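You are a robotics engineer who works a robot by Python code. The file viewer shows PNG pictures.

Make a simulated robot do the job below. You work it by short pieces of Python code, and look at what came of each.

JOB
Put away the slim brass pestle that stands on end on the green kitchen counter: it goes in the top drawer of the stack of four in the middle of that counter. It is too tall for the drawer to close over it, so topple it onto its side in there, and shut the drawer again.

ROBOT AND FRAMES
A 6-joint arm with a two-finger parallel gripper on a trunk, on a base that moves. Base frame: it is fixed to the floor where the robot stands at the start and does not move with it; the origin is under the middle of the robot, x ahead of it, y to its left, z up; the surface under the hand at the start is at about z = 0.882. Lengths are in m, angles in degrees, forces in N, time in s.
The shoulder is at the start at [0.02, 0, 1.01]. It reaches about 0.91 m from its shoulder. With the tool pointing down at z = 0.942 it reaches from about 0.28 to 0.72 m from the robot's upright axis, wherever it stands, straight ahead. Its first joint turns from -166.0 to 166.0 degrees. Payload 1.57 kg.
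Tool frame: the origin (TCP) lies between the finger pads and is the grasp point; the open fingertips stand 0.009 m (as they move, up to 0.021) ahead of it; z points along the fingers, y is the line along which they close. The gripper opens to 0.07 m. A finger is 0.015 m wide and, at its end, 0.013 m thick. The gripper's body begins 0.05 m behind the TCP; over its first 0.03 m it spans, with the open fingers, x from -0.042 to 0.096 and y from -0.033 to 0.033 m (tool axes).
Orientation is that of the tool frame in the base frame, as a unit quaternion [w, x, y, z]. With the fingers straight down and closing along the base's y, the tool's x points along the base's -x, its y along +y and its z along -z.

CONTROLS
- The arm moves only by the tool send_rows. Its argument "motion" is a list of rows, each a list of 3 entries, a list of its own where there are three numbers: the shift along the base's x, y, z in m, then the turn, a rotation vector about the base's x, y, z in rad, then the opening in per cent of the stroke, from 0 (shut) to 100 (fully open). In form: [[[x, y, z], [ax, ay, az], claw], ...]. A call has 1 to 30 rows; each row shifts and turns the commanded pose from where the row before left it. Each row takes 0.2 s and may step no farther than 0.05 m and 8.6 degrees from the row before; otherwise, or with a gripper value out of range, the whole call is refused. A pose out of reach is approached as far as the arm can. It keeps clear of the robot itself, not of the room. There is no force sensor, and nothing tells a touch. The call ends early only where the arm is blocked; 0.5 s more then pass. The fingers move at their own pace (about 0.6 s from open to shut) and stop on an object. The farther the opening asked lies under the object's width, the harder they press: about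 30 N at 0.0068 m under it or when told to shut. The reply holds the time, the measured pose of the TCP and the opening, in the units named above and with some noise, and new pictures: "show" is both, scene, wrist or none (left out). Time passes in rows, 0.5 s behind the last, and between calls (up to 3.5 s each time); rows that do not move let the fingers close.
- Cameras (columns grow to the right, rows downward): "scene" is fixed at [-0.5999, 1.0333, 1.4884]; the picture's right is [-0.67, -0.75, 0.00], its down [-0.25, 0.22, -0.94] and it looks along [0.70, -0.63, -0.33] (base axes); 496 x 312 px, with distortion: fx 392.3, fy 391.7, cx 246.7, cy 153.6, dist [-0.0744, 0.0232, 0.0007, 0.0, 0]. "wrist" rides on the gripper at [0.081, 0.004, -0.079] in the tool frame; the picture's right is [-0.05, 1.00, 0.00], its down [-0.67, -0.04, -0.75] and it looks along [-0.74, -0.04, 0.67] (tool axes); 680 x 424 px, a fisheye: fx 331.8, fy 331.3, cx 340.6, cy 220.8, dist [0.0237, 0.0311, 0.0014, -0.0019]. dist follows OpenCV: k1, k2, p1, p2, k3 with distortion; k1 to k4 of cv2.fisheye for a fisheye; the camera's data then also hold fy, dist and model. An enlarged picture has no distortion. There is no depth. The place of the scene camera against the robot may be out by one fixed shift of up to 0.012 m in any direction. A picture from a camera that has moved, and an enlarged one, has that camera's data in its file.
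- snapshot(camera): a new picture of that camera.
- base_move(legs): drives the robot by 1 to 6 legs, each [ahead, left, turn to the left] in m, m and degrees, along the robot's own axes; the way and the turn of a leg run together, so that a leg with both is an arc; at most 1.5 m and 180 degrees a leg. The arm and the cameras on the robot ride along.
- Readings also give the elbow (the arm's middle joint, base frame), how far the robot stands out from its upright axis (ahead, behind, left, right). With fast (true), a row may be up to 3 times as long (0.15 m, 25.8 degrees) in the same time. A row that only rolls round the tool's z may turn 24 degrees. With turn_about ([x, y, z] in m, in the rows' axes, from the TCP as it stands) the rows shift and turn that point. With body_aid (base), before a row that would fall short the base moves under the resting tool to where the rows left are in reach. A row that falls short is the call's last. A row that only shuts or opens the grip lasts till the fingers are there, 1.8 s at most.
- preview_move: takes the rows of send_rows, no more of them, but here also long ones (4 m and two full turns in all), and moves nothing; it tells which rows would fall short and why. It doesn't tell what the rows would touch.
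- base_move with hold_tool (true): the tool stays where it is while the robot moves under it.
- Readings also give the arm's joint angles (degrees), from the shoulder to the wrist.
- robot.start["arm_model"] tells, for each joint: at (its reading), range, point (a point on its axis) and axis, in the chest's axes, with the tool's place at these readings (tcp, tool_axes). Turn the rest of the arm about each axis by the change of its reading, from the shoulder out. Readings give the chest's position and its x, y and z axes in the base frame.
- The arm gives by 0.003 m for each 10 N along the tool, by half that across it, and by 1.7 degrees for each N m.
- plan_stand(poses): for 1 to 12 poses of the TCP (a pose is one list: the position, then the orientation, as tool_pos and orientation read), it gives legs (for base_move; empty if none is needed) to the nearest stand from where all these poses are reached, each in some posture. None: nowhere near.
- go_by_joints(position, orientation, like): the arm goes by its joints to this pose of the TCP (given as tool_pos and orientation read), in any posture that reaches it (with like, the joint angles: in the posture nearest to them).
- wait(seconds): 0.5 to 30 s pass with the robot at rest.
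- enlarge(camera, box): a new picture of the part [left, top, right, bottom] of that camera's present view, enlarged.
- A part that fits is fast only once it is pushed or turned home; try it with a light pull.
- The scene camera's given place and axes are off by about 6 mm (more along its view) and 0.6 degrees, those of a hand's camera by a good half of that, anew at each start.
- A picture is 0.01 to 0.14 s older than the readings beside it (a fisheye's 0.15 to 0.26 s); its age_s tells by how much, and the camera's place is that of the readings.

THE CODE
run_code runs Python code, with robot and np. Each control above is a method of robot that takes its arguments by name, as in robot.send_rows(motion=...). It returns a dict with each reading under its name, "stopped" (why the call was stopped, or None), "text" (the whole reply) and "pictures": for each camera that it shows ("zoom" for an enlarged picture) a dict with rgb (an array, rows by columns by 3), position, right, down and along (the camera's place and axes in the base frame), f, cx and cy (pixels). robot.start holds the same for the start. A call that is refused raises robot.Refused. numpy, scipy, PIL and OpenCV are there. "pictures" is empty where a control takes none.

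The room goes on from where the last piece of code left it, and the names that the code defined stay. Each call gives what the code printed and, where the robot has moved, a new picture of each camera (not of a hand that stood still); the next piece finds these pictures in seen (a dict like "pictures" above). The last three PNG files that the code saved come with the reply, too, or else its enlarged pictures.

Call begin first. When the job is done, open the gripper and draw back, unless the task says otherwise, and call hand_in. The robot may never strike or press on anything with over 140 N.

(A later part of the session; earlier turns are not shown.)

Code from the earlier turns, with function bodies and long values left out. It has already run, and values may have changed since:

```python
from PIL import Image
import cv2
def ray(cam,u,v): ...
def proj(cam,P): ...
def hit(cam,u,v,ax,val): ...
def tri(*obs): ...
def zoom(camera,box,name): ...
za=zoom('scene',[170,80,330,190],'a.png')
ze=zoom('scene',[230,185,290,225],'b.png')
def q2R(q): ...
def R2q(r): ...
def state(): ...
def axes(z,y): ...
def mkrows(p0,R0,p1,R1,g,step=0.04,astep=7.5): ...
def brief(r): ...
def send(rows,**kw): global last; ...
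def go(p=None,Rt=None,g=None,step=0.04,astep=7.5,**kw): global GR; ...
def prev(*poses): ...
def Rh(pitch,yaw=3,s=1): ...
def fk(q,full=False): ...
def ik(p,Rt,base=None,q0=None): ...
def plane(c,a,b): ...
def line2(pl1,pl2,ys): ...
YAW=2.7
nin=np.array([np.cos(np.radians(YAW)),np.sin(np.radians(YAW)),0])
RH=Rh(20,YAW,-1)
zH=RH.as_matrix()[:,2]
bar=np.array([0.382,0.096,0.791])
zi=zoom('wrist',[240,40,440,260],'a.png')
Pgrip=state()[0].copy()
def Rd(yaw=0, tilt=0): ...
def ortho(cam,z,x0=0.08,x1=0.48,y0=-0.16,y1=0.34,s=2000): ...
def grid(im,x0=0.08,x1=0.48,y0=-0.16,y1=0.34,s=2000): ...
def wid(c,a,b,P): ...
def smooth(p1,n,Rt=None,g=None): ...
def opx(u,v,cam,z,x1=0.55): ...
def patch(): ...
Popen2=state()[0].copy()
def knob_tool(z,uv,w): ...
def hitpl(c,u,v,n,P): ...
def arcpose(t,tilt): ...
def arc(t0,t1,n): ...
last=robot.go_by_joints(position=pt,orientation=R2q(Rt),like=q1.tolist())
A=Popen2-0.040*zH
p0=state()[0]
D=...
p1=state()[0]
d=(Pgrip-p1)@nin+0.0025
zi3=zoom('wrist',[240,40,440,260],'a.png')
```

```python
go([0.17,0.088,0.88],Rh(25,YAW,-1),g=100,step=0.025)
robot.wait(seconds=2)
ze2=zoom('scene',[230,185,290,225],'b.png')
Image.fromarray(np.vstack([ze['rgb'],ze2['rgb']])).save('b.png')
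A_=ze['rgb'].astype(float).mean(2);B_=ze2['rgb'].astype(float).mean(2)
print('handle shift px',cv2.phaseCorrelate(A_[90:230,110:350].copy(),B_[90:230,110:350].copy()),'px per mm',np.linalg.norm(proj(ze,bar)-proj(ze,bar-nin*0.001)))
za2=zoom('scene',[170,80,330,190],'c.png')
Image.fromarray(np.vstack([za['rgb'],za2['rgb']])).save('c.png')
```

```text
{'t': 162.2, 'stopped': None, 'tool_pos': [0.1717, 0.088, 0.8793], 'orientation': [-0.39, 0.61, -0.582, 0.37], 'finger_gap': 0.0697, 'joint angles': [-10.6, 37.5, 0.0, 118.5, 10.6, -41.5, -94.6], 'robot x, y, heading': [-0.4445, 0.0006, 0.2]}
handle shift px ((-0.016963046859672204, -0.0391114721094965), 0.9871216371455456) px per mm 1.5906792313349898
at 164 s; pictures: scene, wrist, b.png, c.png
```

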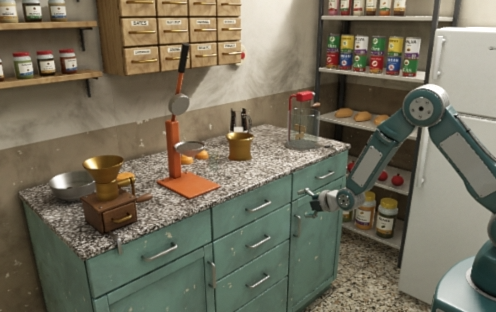

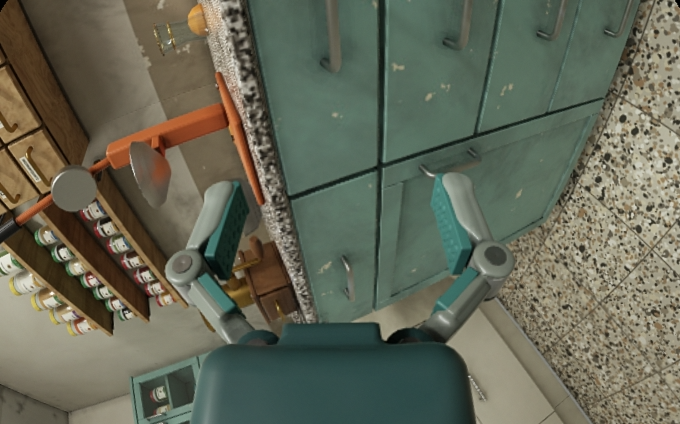

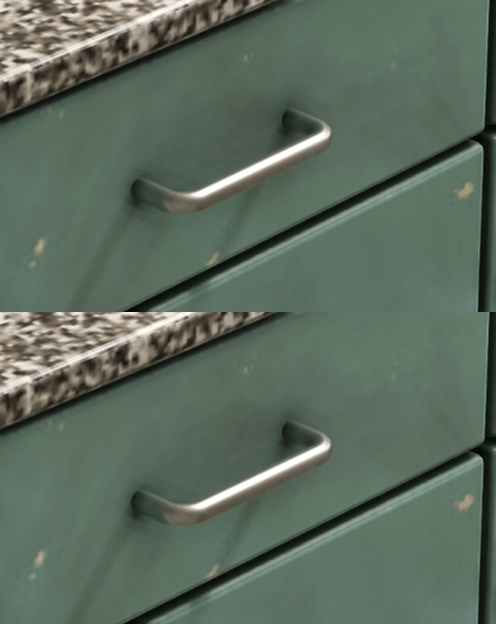

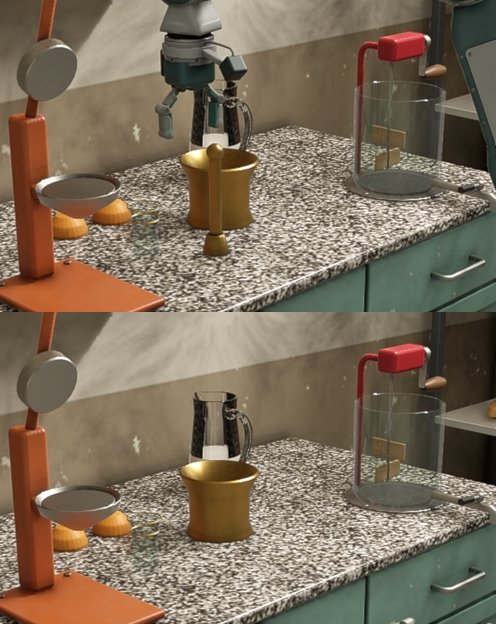

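Request:
hand_in()

```text
Handed in.
```

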